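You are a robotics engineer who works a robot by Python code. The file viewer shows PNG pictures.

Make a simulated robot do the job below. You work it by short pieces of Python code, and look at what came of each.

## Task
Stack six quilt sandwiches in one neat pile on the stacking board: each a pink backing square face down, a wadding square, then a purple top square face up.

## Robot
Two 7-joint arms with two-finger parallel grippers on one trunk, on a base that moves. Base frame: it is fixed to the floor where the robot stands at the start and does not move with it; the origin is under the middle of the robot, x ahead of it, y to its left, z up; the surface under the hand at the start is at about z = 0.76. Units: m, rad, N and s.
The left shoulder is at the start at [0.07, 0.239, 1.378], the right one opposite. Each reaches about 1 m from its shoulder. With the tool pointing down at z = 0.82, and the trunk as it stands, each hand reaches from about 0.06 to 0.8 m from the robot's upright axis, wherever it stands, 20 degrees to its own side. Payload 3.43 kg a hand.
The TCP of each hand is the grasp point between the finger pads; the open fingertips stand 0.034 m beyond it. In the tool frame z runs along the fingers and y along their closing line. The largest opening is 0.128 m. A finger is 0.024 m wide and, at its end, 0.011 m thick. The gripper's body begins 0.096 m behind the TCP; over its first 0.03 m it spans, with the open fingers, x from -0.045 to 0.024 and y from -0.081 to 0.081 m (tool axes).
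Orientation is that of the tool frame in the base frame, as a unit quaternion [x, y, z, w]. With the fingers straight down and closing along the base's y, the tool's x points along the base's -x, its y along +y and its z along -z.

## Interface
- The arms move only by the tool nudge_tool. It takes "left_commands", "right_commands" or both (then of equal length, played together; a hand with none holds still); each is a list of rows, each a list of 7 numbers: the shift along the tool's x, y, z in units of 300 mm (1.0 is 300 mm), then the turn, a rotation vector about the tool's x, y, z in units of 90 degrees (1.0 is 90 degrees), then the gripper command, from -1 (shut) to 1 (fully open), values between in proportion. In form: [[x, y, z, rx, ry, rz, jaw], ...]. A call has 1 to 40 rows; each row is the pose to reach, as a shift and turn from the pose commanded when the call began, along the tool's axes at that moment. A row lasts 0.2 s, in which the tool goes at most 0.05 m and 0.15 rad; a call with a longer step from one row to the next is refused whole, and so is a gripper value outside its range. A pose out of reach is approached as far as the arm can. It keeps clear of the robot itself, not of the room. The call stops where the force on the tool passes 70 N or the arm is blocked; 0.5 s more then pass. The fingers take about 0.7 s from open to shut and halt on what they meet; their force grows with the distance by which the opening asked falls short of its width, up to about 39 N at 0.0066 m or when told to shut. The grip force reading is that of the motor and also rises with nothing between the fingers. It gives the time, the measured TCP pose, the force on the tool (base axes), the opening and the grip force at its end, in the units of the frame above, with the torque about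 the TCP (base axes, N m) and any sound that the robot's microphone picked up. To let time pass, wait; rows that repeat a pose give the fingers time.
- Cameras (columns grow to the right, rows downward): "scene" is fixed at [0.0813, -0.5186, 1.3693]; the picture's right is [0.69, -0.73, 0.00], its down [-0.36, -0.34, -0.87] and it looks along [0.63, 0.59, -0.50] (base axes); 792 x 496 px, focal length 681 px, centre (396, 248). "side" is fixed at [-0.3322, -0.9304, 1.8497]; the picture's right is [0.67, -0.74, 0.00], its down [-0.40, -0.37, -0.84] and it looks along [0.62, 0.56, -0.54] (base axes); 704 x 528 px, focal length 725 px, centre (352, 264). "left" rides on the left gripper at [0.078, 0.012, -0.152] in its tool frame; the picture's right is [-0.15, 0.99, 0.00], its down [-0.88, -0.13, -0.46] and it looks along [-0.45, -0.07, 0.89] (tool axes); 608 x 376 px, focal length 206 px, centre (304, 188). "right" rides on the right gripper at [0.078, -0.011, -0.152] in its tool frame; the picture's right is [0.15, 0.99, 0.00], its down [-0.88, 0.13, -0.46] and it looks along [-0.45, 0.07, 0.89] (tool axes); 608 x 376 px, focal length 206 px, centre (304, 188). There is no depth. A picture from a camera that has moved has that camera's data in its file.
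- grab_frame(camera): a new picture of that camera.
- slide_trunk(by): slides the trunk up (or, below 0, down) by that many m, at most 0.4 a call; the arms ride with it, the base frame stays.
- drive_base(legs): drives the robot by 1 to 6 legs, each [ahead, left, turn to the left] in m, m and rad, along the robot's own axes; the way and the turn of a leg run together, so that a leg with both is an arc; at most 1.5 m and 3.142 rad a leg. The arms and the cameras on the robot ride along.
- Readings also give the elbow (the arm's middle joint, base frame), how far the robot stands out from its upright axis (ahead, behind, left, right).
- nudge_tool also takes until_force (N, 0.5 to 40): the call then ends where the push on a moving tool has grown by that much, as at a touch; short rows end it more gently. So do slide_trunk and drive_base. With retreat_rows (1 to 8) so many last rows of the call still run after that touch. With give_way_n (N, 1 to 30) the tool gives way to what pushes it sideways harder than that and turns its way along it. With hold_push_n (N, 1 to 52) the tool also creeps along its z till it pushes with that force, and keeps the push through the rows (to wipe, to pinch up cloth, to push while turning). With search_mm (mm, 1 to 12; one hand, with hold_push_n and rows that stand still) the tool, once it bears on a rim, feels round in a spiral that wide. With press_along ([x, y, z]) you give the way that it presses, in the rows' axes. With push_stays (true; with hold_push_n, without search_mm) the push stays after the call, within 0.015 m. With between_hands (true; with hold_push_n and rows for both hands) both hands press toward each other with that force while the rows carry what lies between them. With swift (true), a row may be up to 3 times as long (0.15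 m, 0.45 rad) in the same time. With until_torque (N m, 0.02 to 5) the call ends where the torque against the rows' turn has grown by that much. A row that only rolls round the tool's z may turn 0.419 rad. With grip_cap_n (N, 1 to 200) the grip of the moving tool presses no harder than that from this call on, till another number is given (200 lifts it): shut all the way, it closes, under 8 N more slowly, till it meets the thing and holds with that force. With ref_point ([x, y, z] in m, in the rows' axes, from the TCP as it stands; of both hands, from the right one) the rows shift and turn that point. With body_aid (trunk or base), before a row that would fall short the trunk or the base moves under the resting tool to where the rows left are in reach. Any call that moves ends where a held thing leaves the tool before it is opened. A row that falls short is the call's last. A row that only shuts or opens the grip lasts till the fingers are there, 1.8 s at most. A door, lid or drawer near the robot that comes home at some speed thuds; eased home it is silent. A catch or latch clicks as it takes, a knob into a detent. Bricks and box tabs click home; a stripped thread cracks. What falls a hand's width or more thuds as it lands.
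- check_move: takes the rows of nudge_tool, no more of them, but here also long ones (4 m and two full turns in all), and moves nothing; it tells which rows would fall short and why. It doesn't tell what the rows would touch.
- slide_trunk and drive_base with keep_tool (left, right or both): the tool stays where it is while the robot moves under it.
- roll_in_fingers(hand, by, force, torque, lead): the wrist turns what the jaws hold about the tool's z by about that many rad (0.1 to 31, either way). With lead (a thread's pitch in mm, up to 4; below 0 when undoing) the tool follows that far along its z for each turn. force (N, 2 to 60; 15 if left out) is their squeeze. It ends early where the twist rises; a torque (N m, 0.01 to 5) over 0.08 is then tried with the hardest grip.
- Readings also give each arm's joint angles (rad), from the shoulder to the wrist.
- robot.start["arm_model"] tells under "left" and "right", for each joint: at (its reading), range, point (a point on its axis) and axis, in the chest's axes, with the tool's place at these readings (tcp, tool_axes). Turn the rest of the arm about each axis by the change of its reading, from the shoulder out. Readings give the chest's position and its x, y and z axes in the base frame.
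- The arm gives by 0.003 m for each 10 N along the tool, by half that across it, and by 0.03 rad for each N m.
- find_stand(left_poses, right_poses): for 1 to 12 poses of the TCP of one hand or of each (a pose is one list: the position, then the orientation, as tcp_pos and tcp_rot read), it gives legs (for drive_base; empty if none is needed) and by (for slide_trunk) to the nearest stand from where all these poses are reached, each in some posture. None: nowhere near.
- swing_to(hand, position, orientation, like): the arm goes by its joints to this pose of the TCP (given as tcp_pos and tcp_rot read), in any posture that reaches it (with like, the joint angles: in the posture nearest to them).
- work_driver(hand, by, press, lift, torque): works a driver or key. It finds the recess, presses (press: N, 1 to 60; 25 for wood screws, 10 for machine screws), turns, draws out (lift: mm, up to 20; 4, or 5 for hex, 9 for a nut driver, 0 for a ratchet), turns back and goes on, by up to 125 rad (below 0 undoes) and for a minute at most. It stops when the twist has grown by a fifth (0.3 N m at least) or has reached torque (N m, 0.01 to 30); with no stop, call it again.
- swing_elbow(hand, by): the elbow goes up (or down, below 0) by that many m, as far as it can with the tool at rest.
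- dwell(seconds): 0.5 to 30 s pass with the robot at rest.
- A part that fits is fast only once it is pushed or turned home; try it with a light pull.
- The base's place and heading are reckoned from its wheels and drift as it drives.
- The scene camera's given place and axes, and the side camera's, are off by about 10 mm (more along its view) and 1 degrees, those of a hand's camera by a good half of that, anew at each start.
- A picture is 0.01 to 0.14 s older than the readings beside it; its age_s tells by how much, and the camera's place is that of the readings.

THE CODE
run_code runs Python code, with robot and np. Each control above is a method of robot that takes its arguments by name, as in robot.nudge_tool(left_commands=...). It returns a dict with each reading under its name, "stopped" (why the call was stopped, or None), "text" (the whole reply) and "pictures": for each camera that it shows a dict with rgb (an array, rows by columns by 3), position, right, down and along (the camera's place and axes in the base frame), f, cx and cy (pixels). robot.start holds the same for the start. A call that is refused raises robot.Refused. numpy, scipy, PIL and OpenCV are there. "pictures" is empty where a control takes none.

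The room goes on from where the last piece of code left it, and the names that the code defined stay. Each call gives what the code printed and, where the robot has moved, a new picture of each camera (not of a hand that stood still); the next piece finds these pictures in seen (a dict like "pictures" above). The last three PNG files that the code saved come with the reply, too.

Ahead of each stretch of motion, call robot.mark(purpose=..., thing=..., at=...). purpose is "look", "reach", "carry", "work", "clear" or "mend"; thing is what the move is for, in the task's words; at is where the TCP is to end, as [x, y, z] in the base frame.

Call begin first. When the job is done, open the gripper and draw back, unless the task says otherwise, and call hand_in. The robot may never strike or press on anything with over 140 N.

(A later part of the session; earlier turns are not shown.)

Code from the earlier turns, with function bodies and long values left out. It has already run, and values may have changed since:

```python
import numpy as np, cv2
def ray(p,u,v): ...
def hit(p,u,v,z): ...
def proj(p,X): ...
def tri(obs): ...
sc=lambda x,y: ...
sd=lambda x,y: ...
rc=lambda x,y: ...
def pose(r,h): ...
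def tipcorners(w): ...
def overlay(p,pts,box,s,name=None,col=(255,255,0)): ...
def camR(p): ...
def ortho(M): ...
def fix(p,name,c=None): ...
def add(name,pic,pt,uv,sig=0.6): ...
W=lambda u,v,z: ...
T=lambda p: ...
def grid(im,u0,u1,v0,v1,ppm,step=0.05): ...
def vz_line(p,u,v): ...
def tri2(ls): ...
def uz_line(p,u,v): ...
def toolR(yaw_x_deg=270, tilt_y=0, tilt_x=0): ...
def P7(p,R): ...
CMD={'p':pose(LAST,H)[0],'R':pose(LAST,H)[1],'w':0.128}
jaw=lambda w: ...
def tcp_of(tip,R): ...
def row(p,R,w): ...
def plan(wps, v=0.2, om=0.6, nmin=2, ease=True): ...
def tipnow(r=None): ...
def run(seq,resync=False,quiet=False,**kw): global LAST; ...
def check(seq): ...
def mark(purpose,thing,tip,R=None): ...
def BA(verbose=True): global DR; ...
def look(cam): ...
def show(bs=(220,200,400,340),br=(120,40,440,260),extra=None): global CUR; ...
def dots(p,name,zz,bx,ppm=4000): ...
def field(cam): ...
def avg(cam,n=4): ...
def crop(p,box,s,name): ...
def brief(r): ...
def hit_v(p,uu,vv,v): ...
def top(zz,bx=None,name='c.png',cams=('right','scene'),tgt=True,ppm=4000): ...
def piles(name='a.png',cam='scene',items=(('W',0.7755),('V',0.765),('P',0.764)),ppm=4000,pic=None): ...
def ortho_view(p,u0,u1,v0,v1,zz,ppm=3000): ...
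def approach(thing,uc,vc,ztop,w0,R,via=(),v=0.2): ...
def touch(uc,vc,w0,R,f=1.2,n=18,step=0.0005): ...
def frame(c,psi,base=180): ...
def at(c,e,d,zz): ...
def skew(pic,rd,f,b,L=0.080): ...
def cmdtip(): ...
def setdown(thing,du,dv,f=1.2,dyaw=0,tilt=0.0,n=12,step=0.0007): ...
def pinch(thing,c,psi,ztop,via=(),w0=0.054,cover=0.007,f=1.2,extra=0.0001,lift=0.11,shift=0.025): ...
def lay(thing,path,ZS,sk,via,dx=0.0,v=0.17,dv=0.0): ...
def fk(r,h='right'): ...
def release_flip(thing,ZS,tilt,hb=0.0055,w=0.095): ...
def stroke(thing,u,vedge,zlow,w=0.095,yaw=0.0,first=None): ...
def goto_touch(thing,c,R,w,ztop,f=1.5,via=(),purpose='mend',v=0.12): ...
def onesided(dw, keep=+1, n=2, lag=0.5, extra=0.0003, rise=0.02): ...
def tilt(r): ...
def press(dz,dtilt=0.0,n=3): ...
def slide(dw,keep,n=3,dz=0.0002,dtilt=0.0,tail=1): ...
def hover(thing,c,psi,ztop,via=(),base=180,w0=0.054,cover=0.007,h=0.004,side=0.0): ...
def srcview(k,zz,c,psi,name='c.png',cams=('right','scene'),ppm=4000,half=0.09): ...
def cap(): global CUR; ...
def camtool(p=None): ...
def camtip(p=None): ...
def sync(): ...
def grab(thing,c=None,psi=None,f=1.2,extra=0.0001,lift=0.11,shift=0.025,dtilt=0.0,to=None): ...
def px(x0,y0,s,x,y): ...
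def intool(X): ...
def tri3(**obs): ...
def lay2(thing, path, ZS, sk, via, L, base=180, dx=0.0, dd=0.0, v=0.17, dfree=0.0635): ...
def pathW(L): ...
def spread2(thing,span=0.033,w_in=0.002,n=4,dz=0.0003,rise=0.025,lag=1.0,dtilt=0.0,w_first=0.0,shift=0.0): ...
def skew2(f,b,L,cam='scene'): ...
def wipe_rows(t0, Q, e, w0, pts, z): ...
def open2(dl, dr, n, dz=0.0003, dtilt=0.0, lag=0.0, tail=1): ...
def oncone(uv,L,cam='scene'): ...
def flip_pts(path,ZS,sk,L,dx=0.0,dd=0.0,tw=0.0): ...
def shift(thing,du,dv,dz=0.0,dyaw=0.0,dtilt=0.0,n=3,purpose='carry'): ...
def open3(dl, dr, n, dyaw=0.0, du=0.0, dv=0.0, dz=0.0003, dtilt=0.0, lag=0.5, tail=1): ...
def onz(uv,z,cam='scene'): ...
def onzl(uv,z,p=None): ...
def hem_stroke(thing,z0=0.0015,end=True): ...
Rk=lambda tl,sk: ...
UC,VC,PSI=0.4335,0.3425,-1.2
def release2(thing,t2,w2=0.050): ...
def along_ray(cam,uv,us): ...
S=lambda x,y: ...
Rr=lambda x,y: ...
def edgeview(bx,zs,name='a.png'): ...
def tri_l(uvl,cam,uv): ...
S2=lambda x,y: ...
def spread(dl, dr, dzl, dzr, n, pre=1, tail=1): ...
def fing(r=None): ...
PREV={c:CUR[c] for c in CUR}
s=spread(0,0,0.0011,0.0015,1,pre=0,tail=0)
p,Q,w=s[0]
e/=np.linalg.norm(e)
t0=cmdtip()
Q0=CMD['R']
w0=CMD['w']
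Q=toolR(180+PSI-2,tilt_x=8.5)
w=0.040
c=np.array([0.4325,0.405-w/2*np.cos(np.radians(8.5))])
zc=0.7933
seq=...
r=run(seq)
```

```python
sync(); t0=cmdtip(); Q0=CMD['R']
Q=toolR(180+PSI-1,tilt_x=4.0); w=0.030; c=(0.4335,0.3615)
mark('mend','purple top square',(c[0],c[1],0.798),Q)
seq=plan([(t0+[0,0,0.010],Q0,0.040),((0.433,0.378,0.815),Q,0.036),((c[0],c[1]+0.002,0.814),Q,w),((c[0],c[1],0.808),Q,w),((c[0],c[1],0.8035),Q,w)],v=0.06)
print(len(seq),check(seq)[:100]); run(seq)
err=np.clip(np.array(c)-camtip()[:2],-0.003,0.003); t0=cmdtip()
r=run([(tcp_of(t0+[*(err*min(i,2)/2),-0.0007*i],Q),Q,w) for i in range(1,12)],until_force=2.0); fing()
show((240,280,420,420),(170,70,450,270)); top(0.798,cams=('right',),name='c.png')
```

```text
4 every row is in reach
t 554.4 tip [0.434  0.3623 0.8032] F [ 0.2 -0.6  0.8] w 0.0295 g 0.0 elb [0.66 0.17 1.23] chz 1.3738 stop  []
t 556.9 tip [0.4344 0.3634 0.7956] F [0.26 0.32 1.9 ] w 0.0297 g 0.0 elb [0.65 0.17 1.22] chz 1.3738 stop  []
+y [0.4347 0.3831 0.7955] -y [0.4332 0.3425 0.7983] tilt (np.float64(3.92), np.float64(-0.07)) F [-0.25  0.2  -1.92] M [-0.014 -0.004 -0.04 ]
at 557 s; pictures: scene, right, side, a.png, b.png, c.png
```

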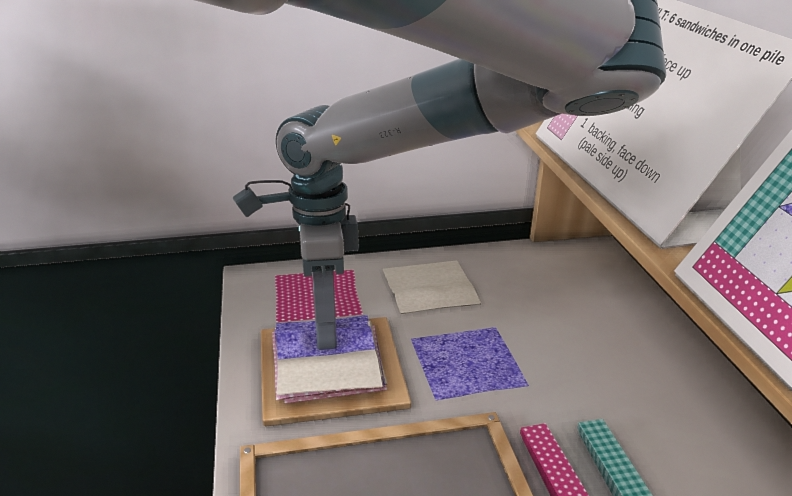

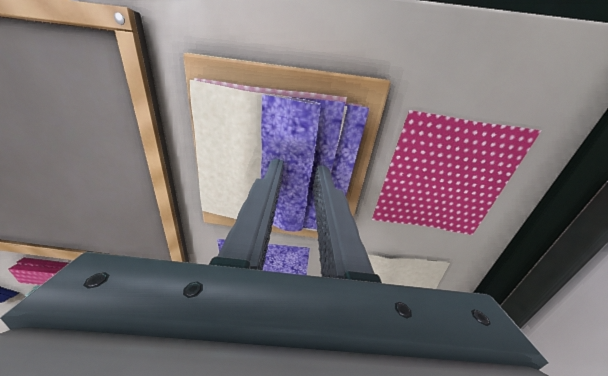

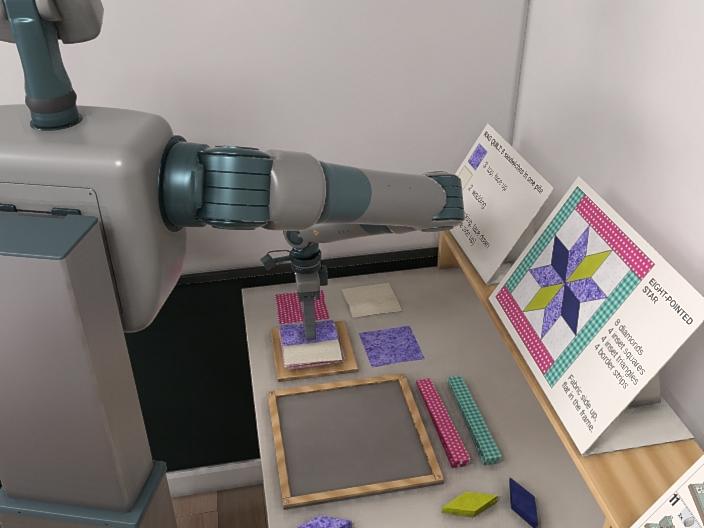

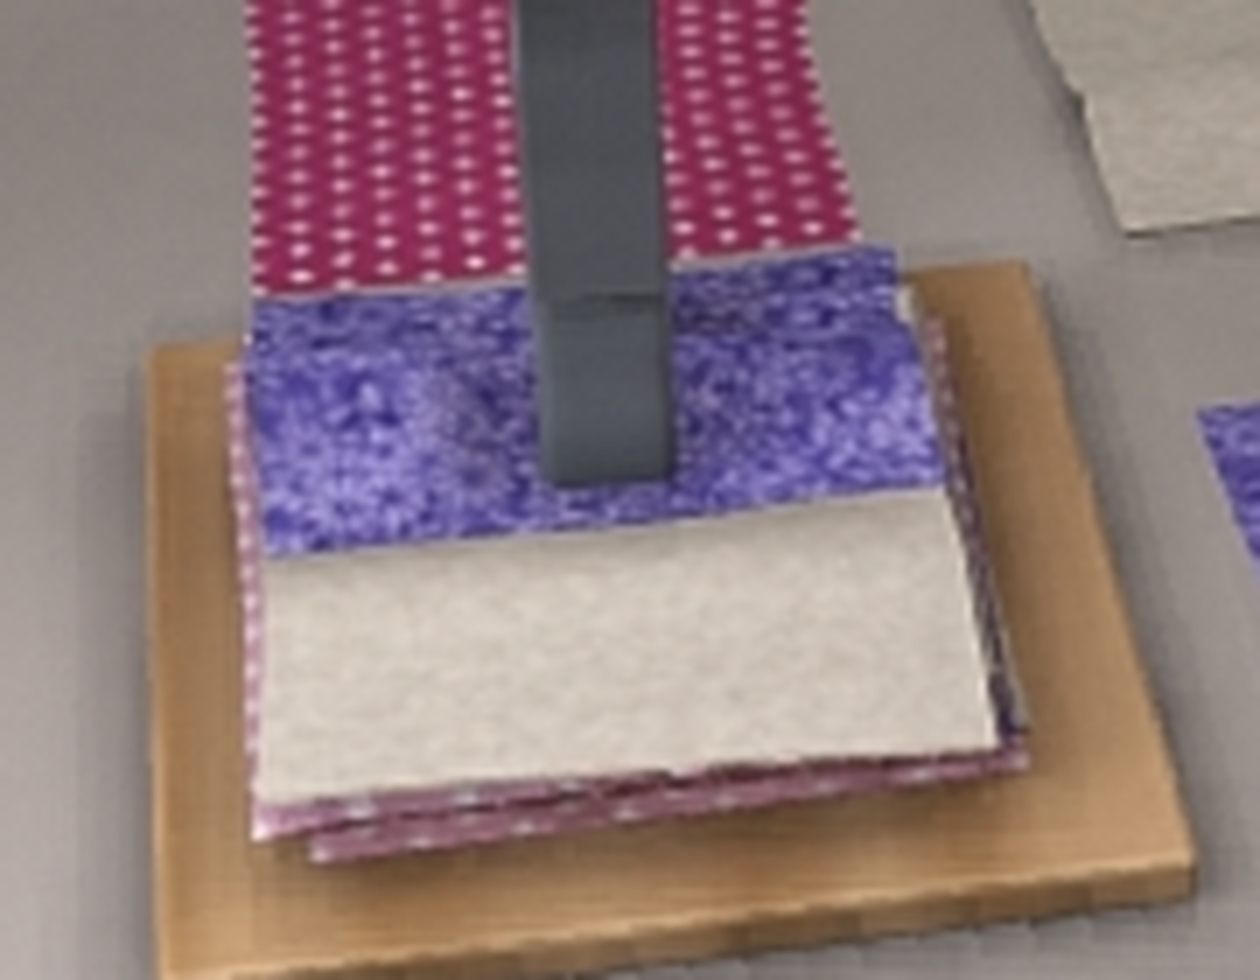

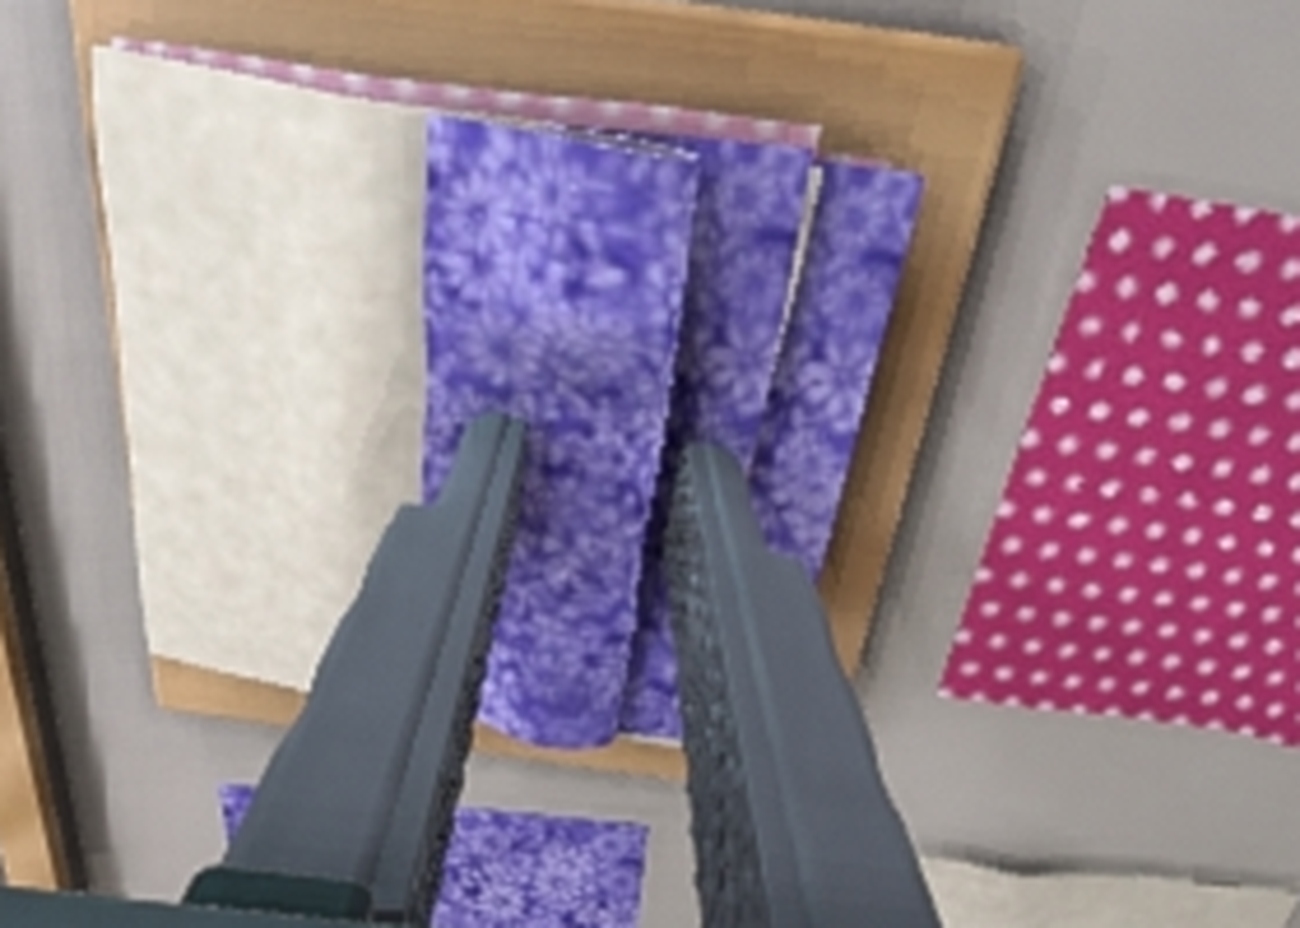

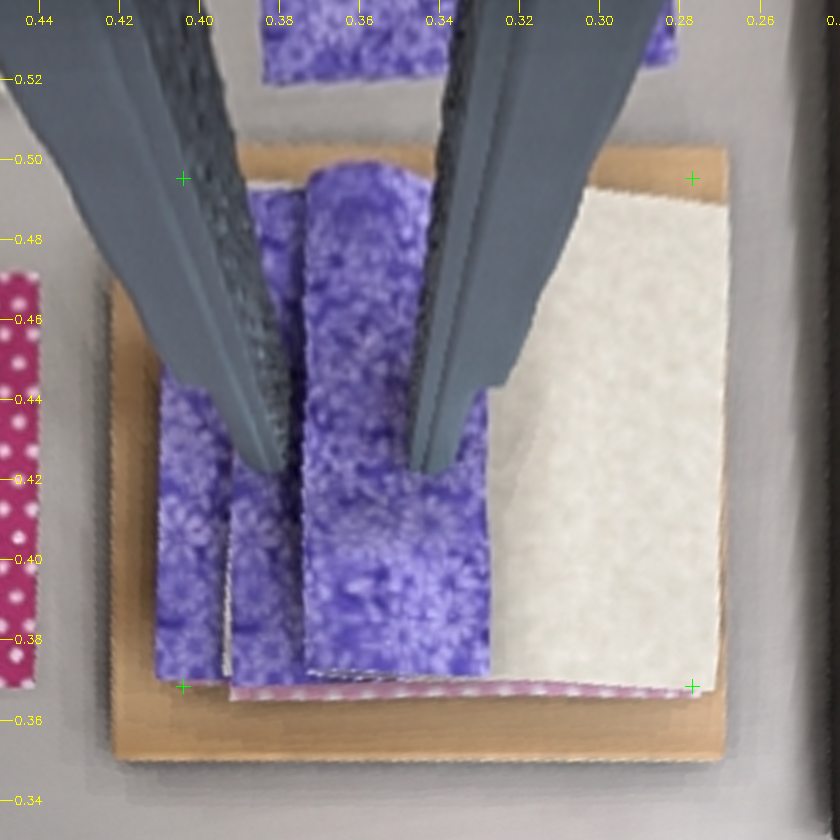

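```python
print(cmdtip())
mark('work','purple top square',cmdtip()+[0,-0.018,-0.0005],CMD['R'])
s1=spread(0,0.012,0.0,0.0,4,pre=0,tail=0)
sv=dict(CMD); CMD['p'],CMD['R'],CMD['w']=s1[-1]
s2=spread(0,0.024,0.0,-0.0010,8,pre=0,tail=1); CMD.update(sv)
r=run(s1+s2); fing()
show((240,280,420,420),(170,70,450,270)); top(0.798,cams=('right',),name='c.png')
```

```text
[0.43308956 0.36094866 0.7958    ]
t 559.7 tip [0.4333 0.3458 0.7954] F [ 0.58 -0.44  1.2 ] w 0.0654 g 0.1 elb [0.66 0.15 1.22] chz 1.3738 stop  []
+y [0.4347 0.3823 0.7938] -y [0.4319 0.306  0.7956] tilt (np.float64(1.37), np.float64(0.24)) F [-0.6  -0.45 -1.19] M [-0.044 -0.054  0.031]
at 560 s; pictures: scene, right, side, a.png, b.png, c.png
```

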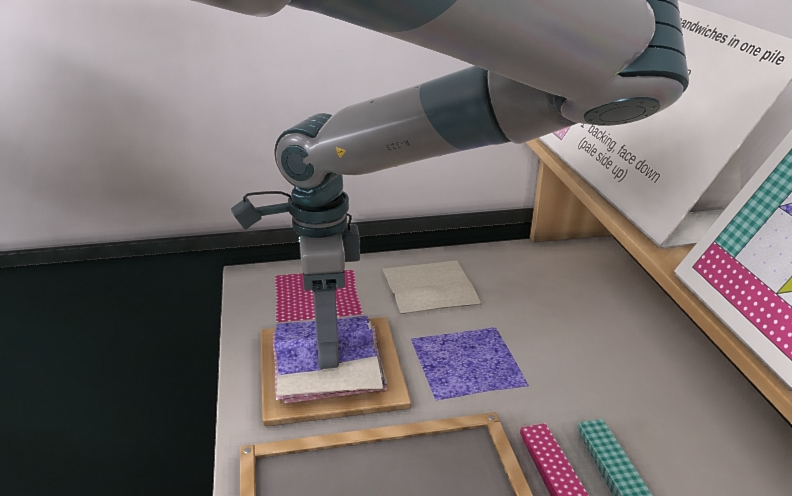

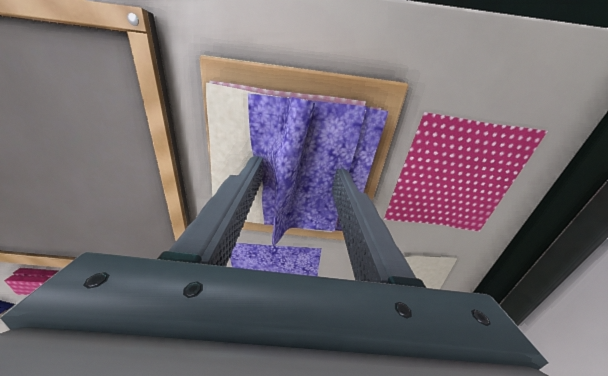

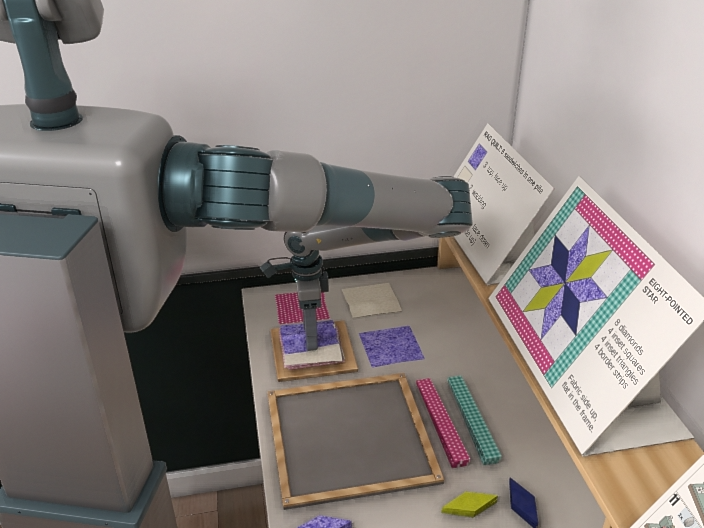

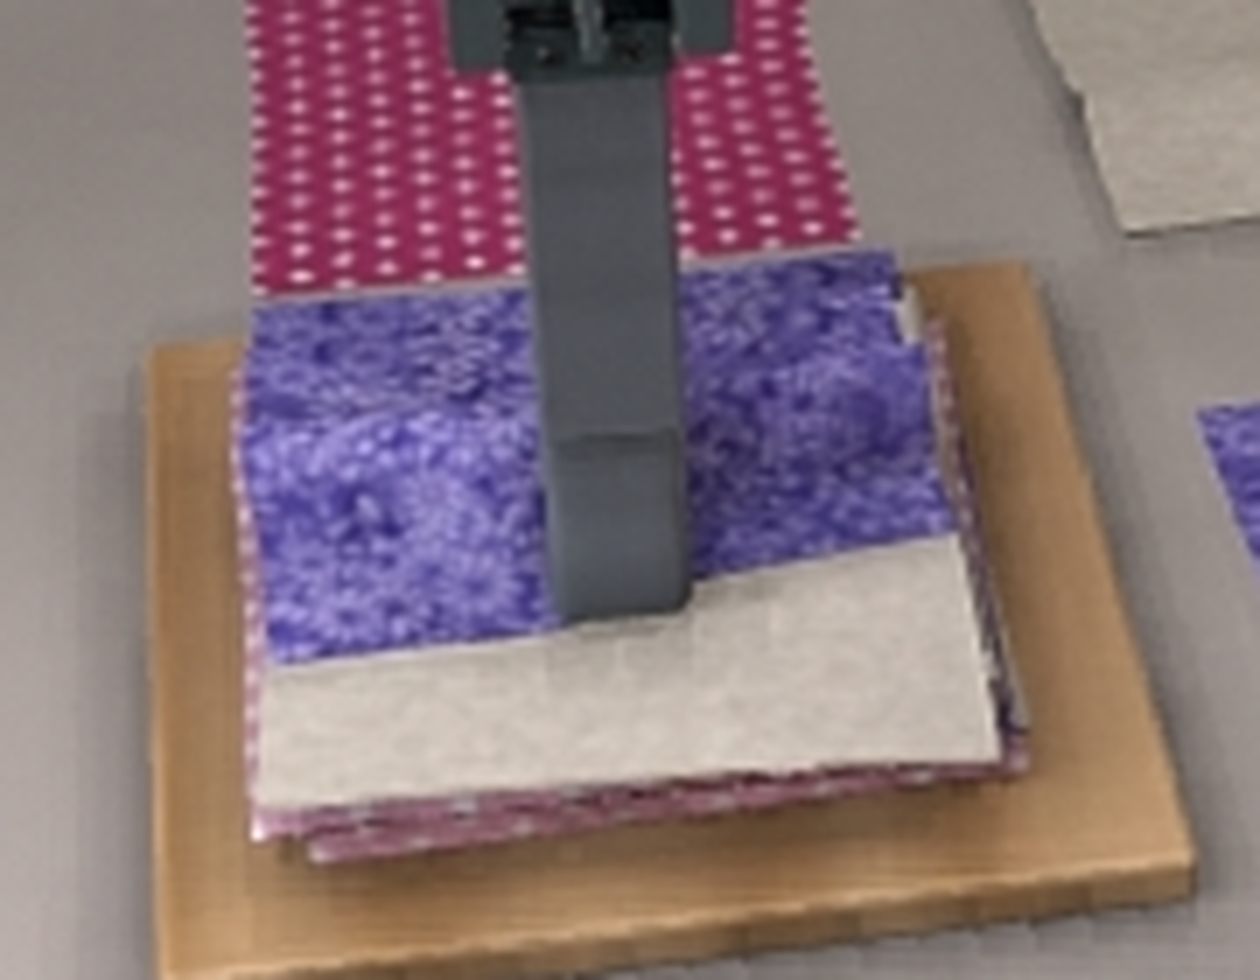

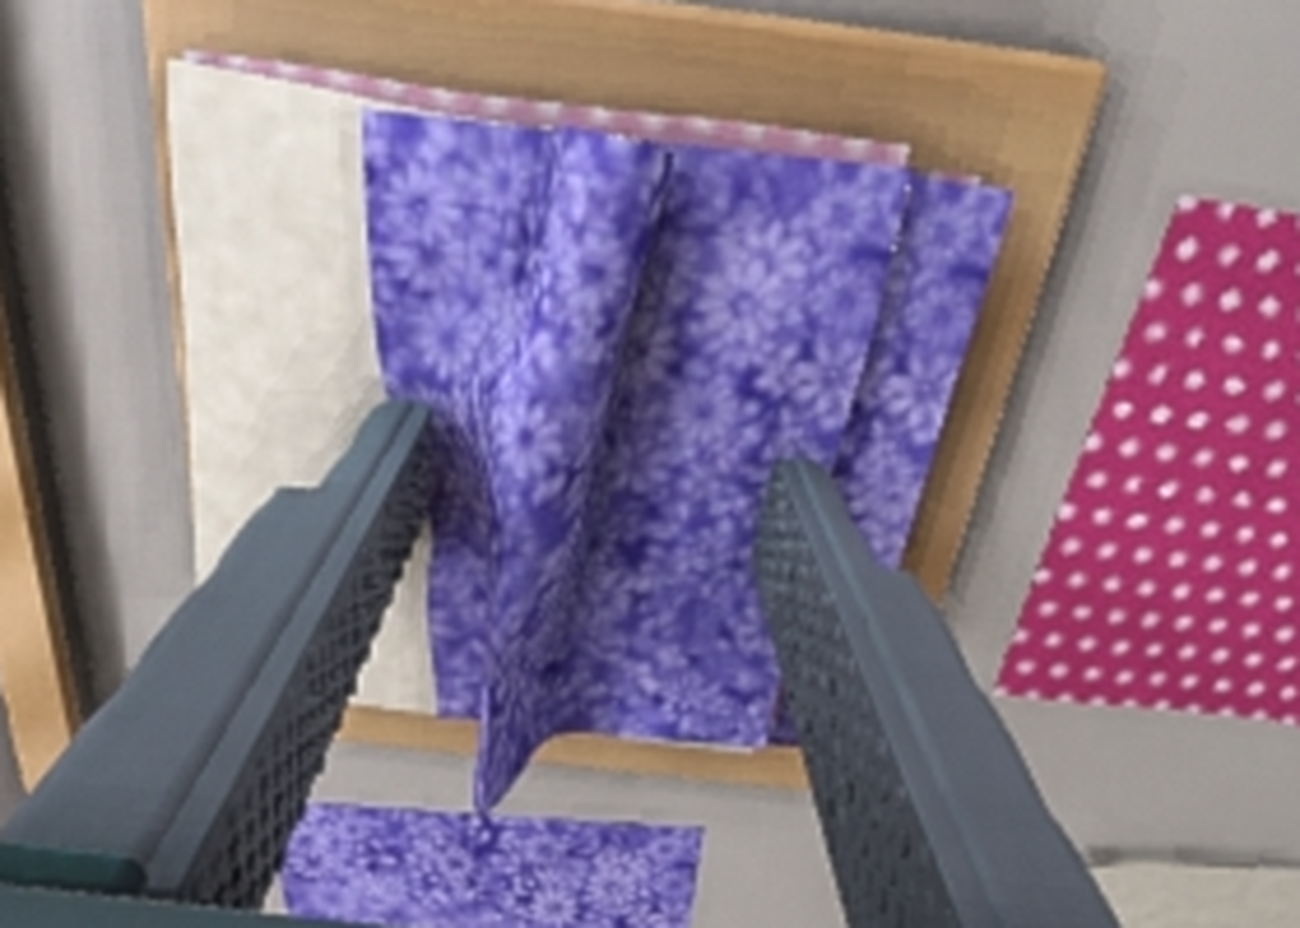

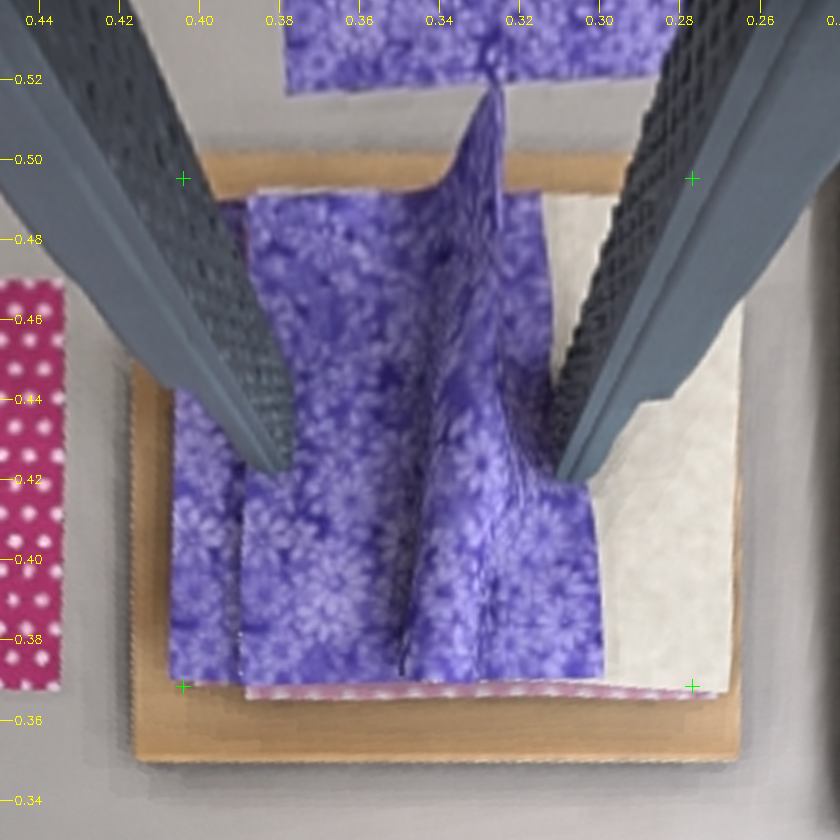

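```python
mark('work','purple top square',cmdtip()+[0,-0.011,-0.0005],CMD['R'])
r=run(spread(0,0.022,-0.0002,-0.0008,7,pre=1,tail=1)); fing()
show((240,280,420,420),(170,70,450,270)); top(0.798,cams=('right',),name='c.png')
```

```text
t 561.8 tip [0.4314 0.3338 0.796 ] F [0.38 1.16 1.9 ] w 0.0881 g 0.0 elb [0.67 0.14 1.21] chz 1.3738 stop  []
+y [0.4348 0.3837 0.7954] -y [0.431  0.2847 0.7963] tilt (np.float64(0.51), np.float64(-0.06)) F [-0.33  1.16 -1.91] M [-0.061  0.036  0.01 ]
at 562 s; pictures: scene, right, side, a.png, b.png, c.png
```

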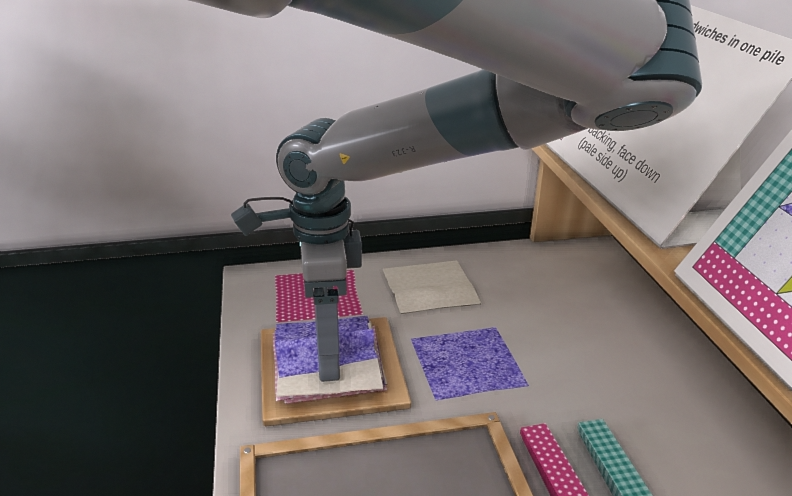

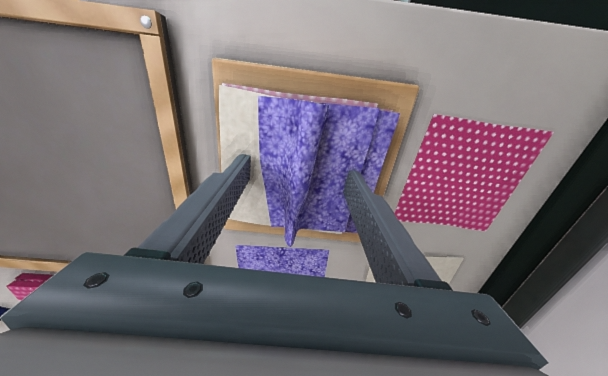

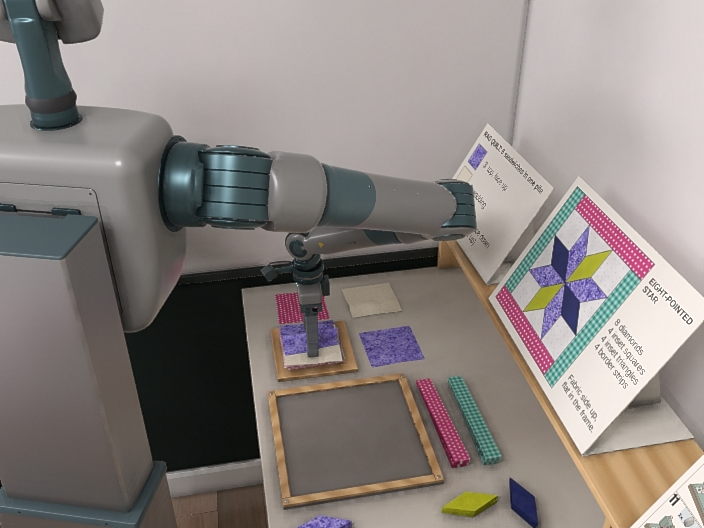

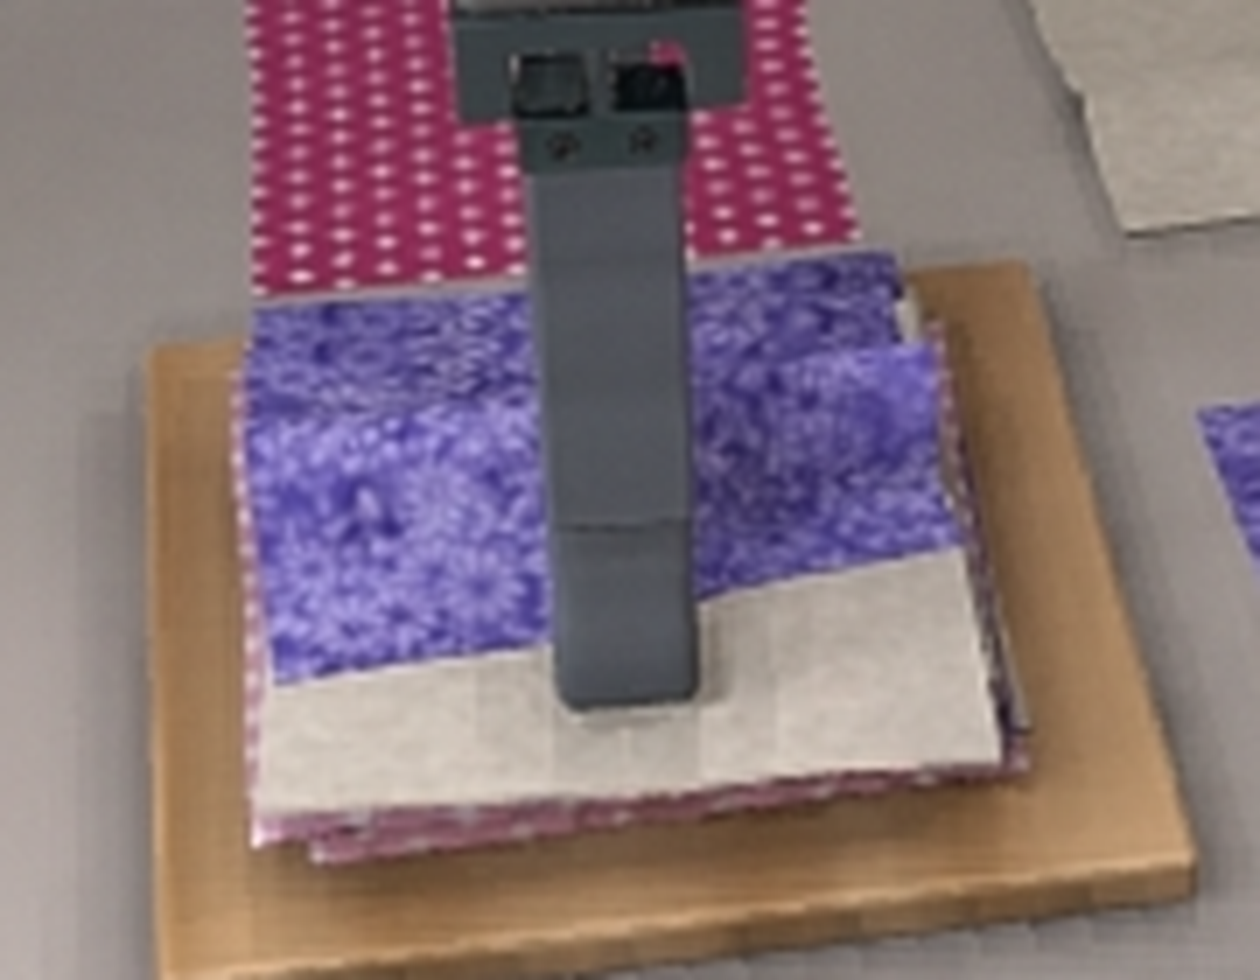

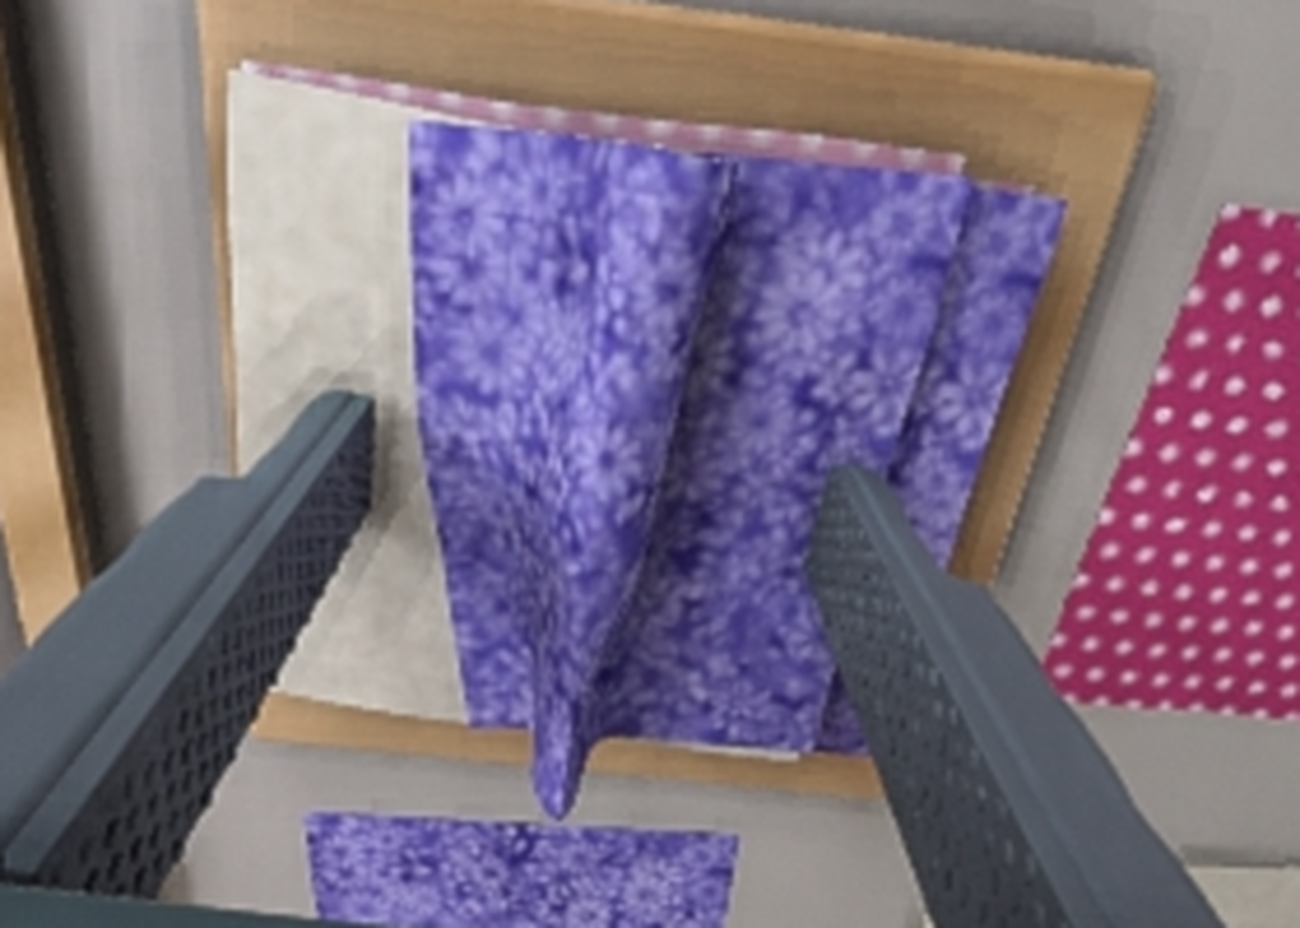

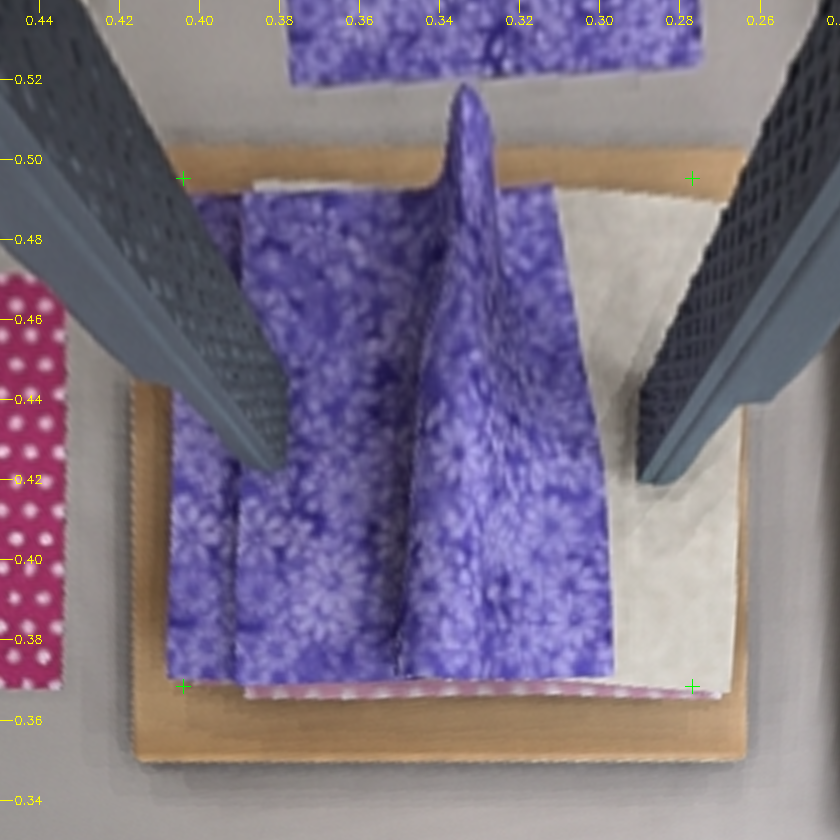

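```python
sync(); t0=cmdtip(); Q0=CMD['R']; w0=0.088
Q=toolR(180+PSI-2,tilt_x=8.5); w=0.039
c=np.array([0.4330,0.3853]); zc=0.7933
mark('mend','pink backing square',(c[0],c[1],zc),Q)
Qm=toolR(180+PSI-1.5,tilt_x=4.5)
pts=[(t0+[0,0,0.012],Q0,w0),(t0+[0,0,0.028],Q0,w0),(t0+[0,0.004,0.038],Q0,w0),((c[0],0.360,0.836),Qm,0.070),((c[0],0.380,0.834),Q,0.048),((c[0],c[1]+0.001,0.828),Q,w),((c[0],c[1]+0.001,0.820),Q,w),((c[0],c[1],0.810),Q,w),((c[0],c[1],0.8025),Q,w),((c[0],c[1],0.7995),Q,w)]
seq=[(tcp_of(np.array(t),R),R,ww) for t,R,ww in pts]
print(check(seq)[:100]); r=run(seq); fing()
show((240,280,420,420),(170,70,450,270)); top(0.793,cams=('right',),name='c.png')
```

```text
every row is in reach
t 564.2 tip [0.4338 0.3852 0.7981] F [ 0.98 -0.14  0.7 ] w 0.039 g 0.1 elb [0.64 0.2  1.22] chz 1.374 stop  []
+y [0.4347 0.4086 0.7961] -y [0.4323 0.3592 0.8034] tilt (np.float64(8.49), np.float64(0.12)) F [-0.99 -0.2  -0.68] M [ 0.02   0.006 -0.021]
at 564 s; pictures: scene, right, side, a.png, b.png, c.png
```

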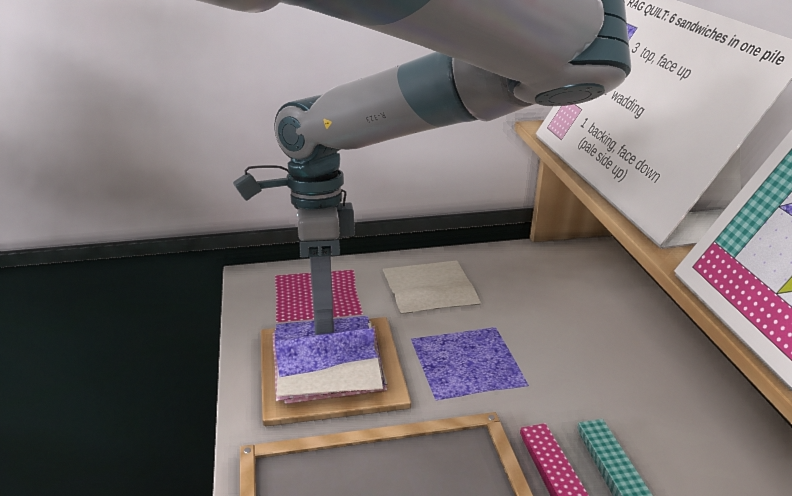

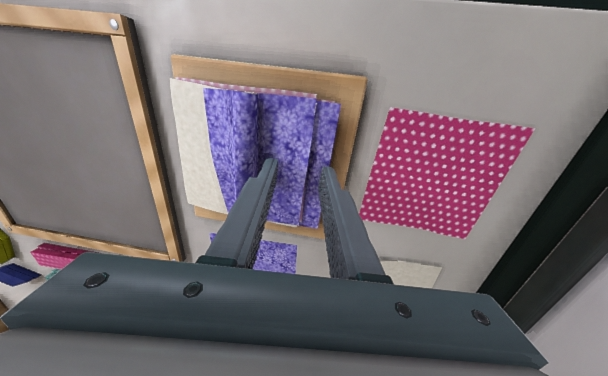

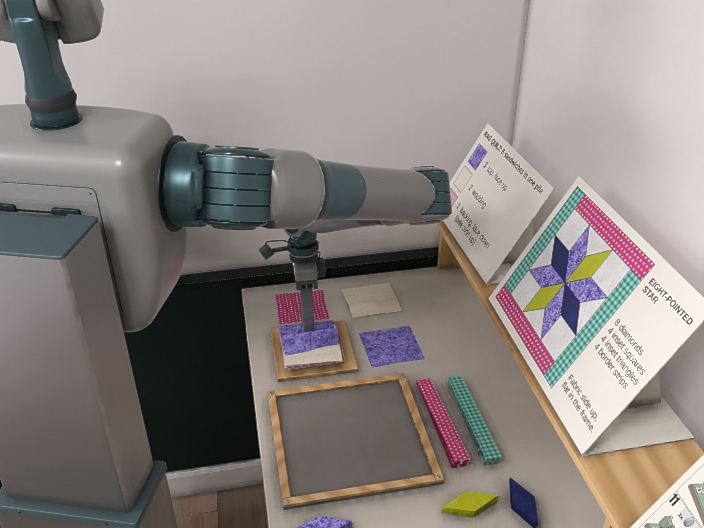

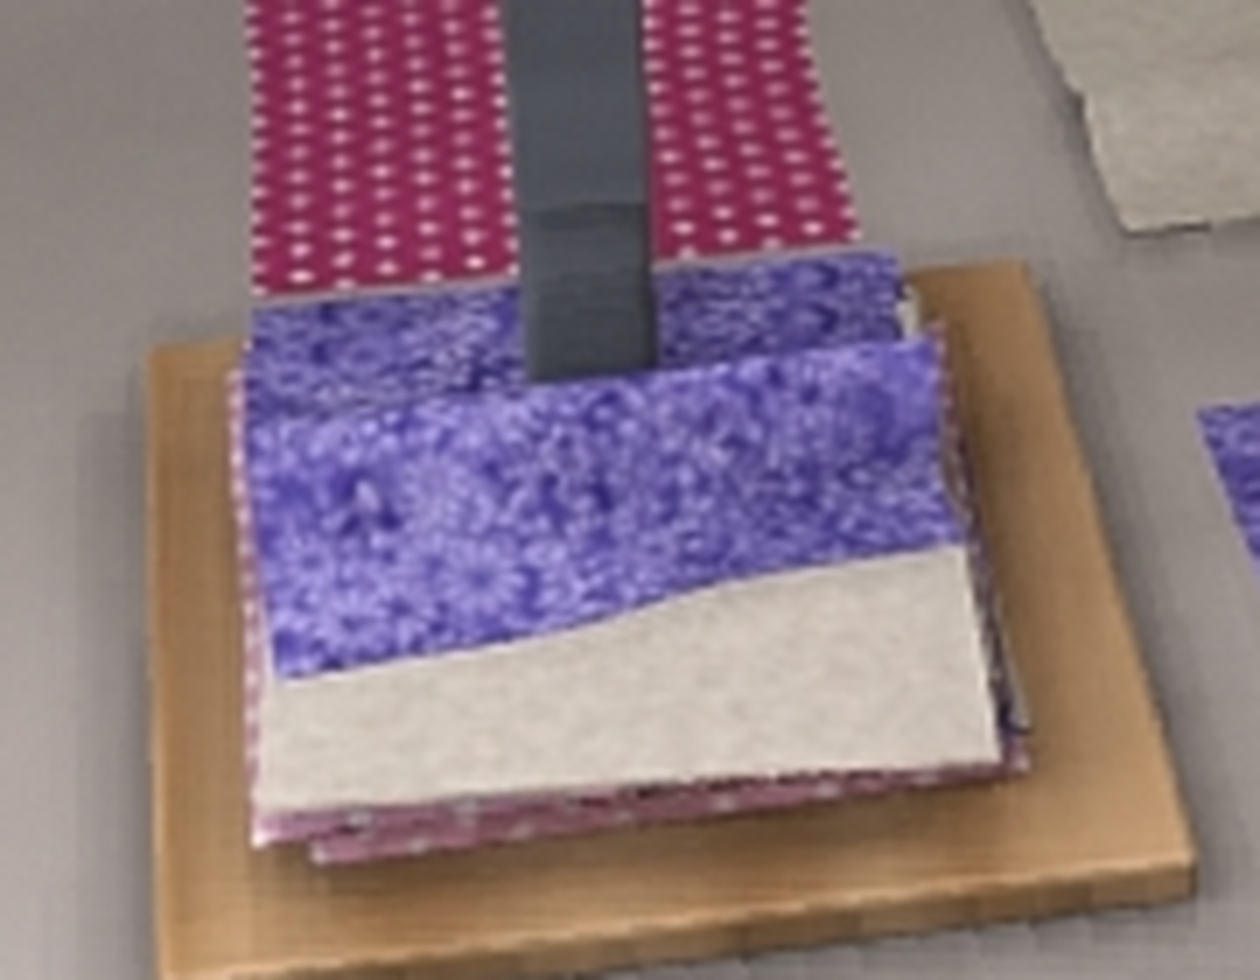

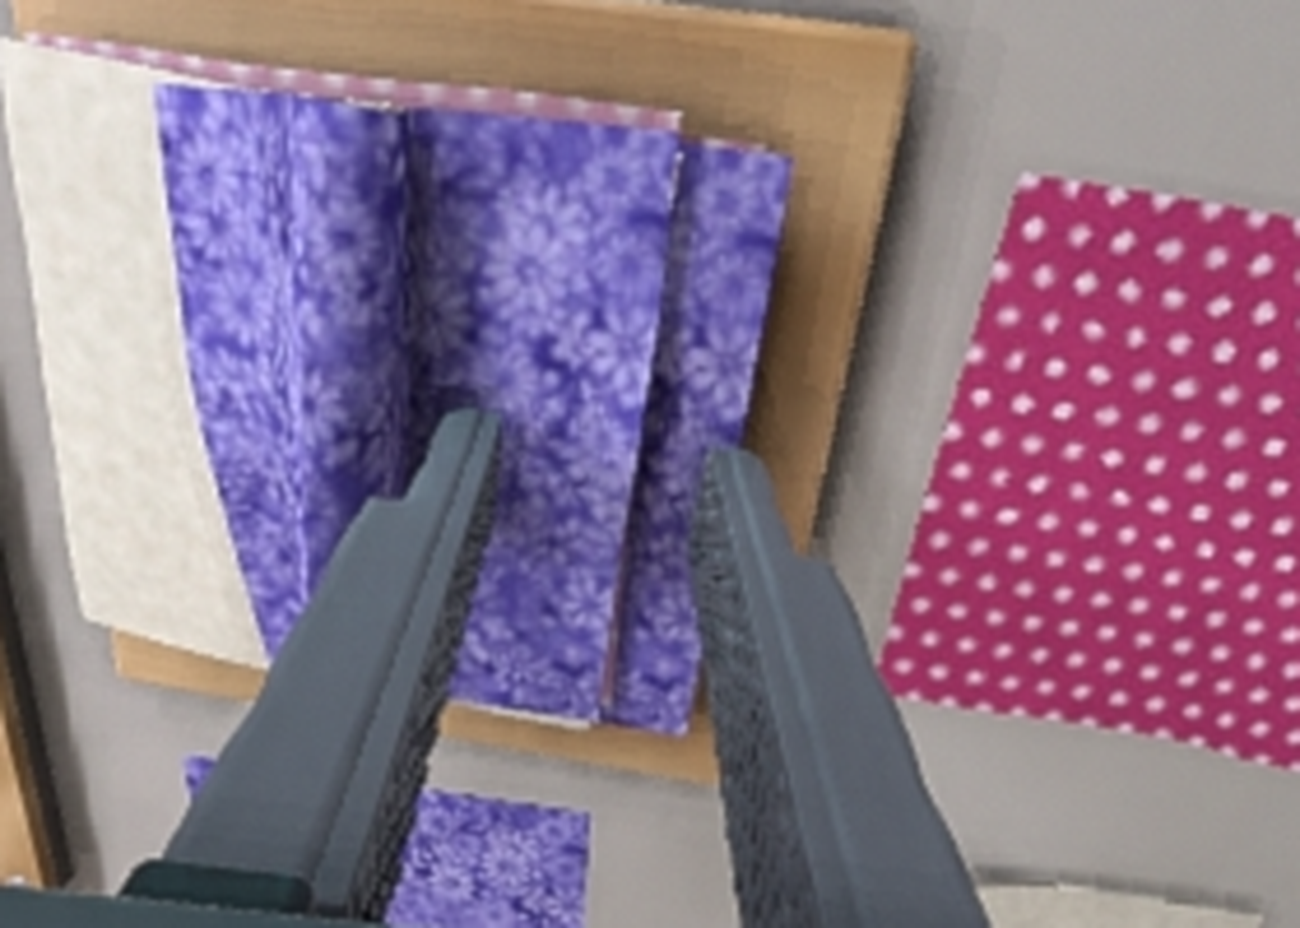

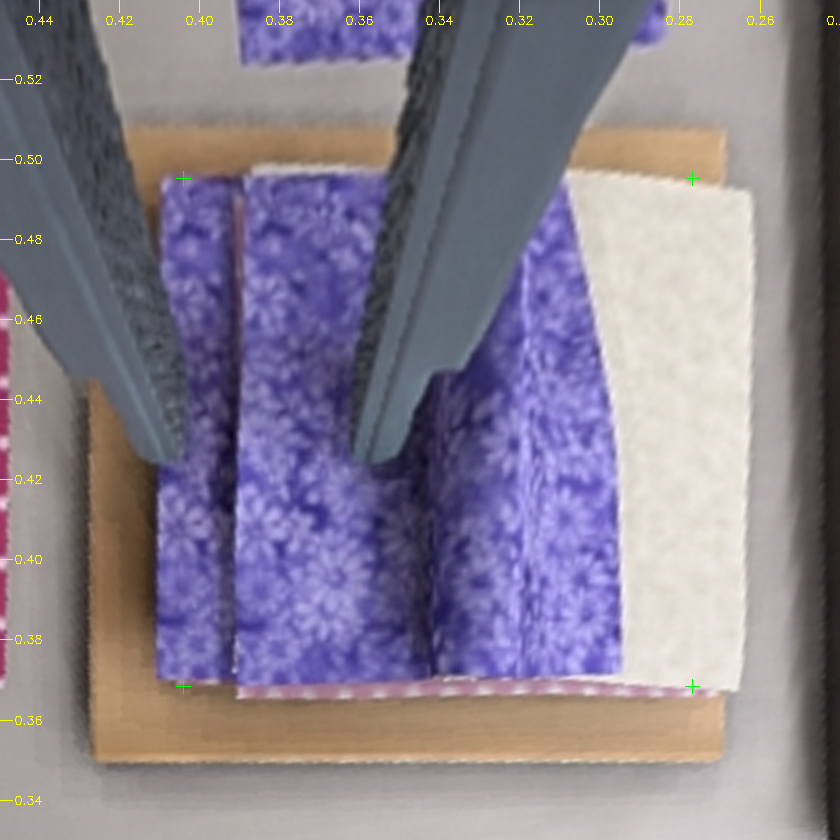

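```python
t0=cmdtip(); Q=CMD['R']; w=CMD['w']
mark('mend','pink backing square',[t0[0],t0[1],0.7925],Q)
r=run([(tcp_of(t0+[0,0.0005,-0.001*i],Q),Q,w) for i in (2,4,5,6,7,7.5,7.5,7.5)],until_force=4.0); fing(); print(cmdtip())
show((240,280,420,420),(170,70,450,270)); CUR['left']=avg('left'); crop(CUR['left'],(0,130,90,230),9,'c.png')
```

```text
t 566.0 tip [0.4317 0.3841 0.7914] F [0.04 0.28 2.1 ] w 0.039 g 0.1 elb [0.63 0.2  1.22] chz 1.374 stop  []
+y [0.4324 0.4097 0.7895] -y [0.4301 0.3603 0.7969] tilt (np.float64(8.49), np.float64(0.12)) F [-0.03 -0.03 -2.12] M [ 0.02   0.006 -0.021]
[0.433  0.3858 0.792 ]
at 566 s; pictures: scene, right, side, a.png, b.png, c.png
```

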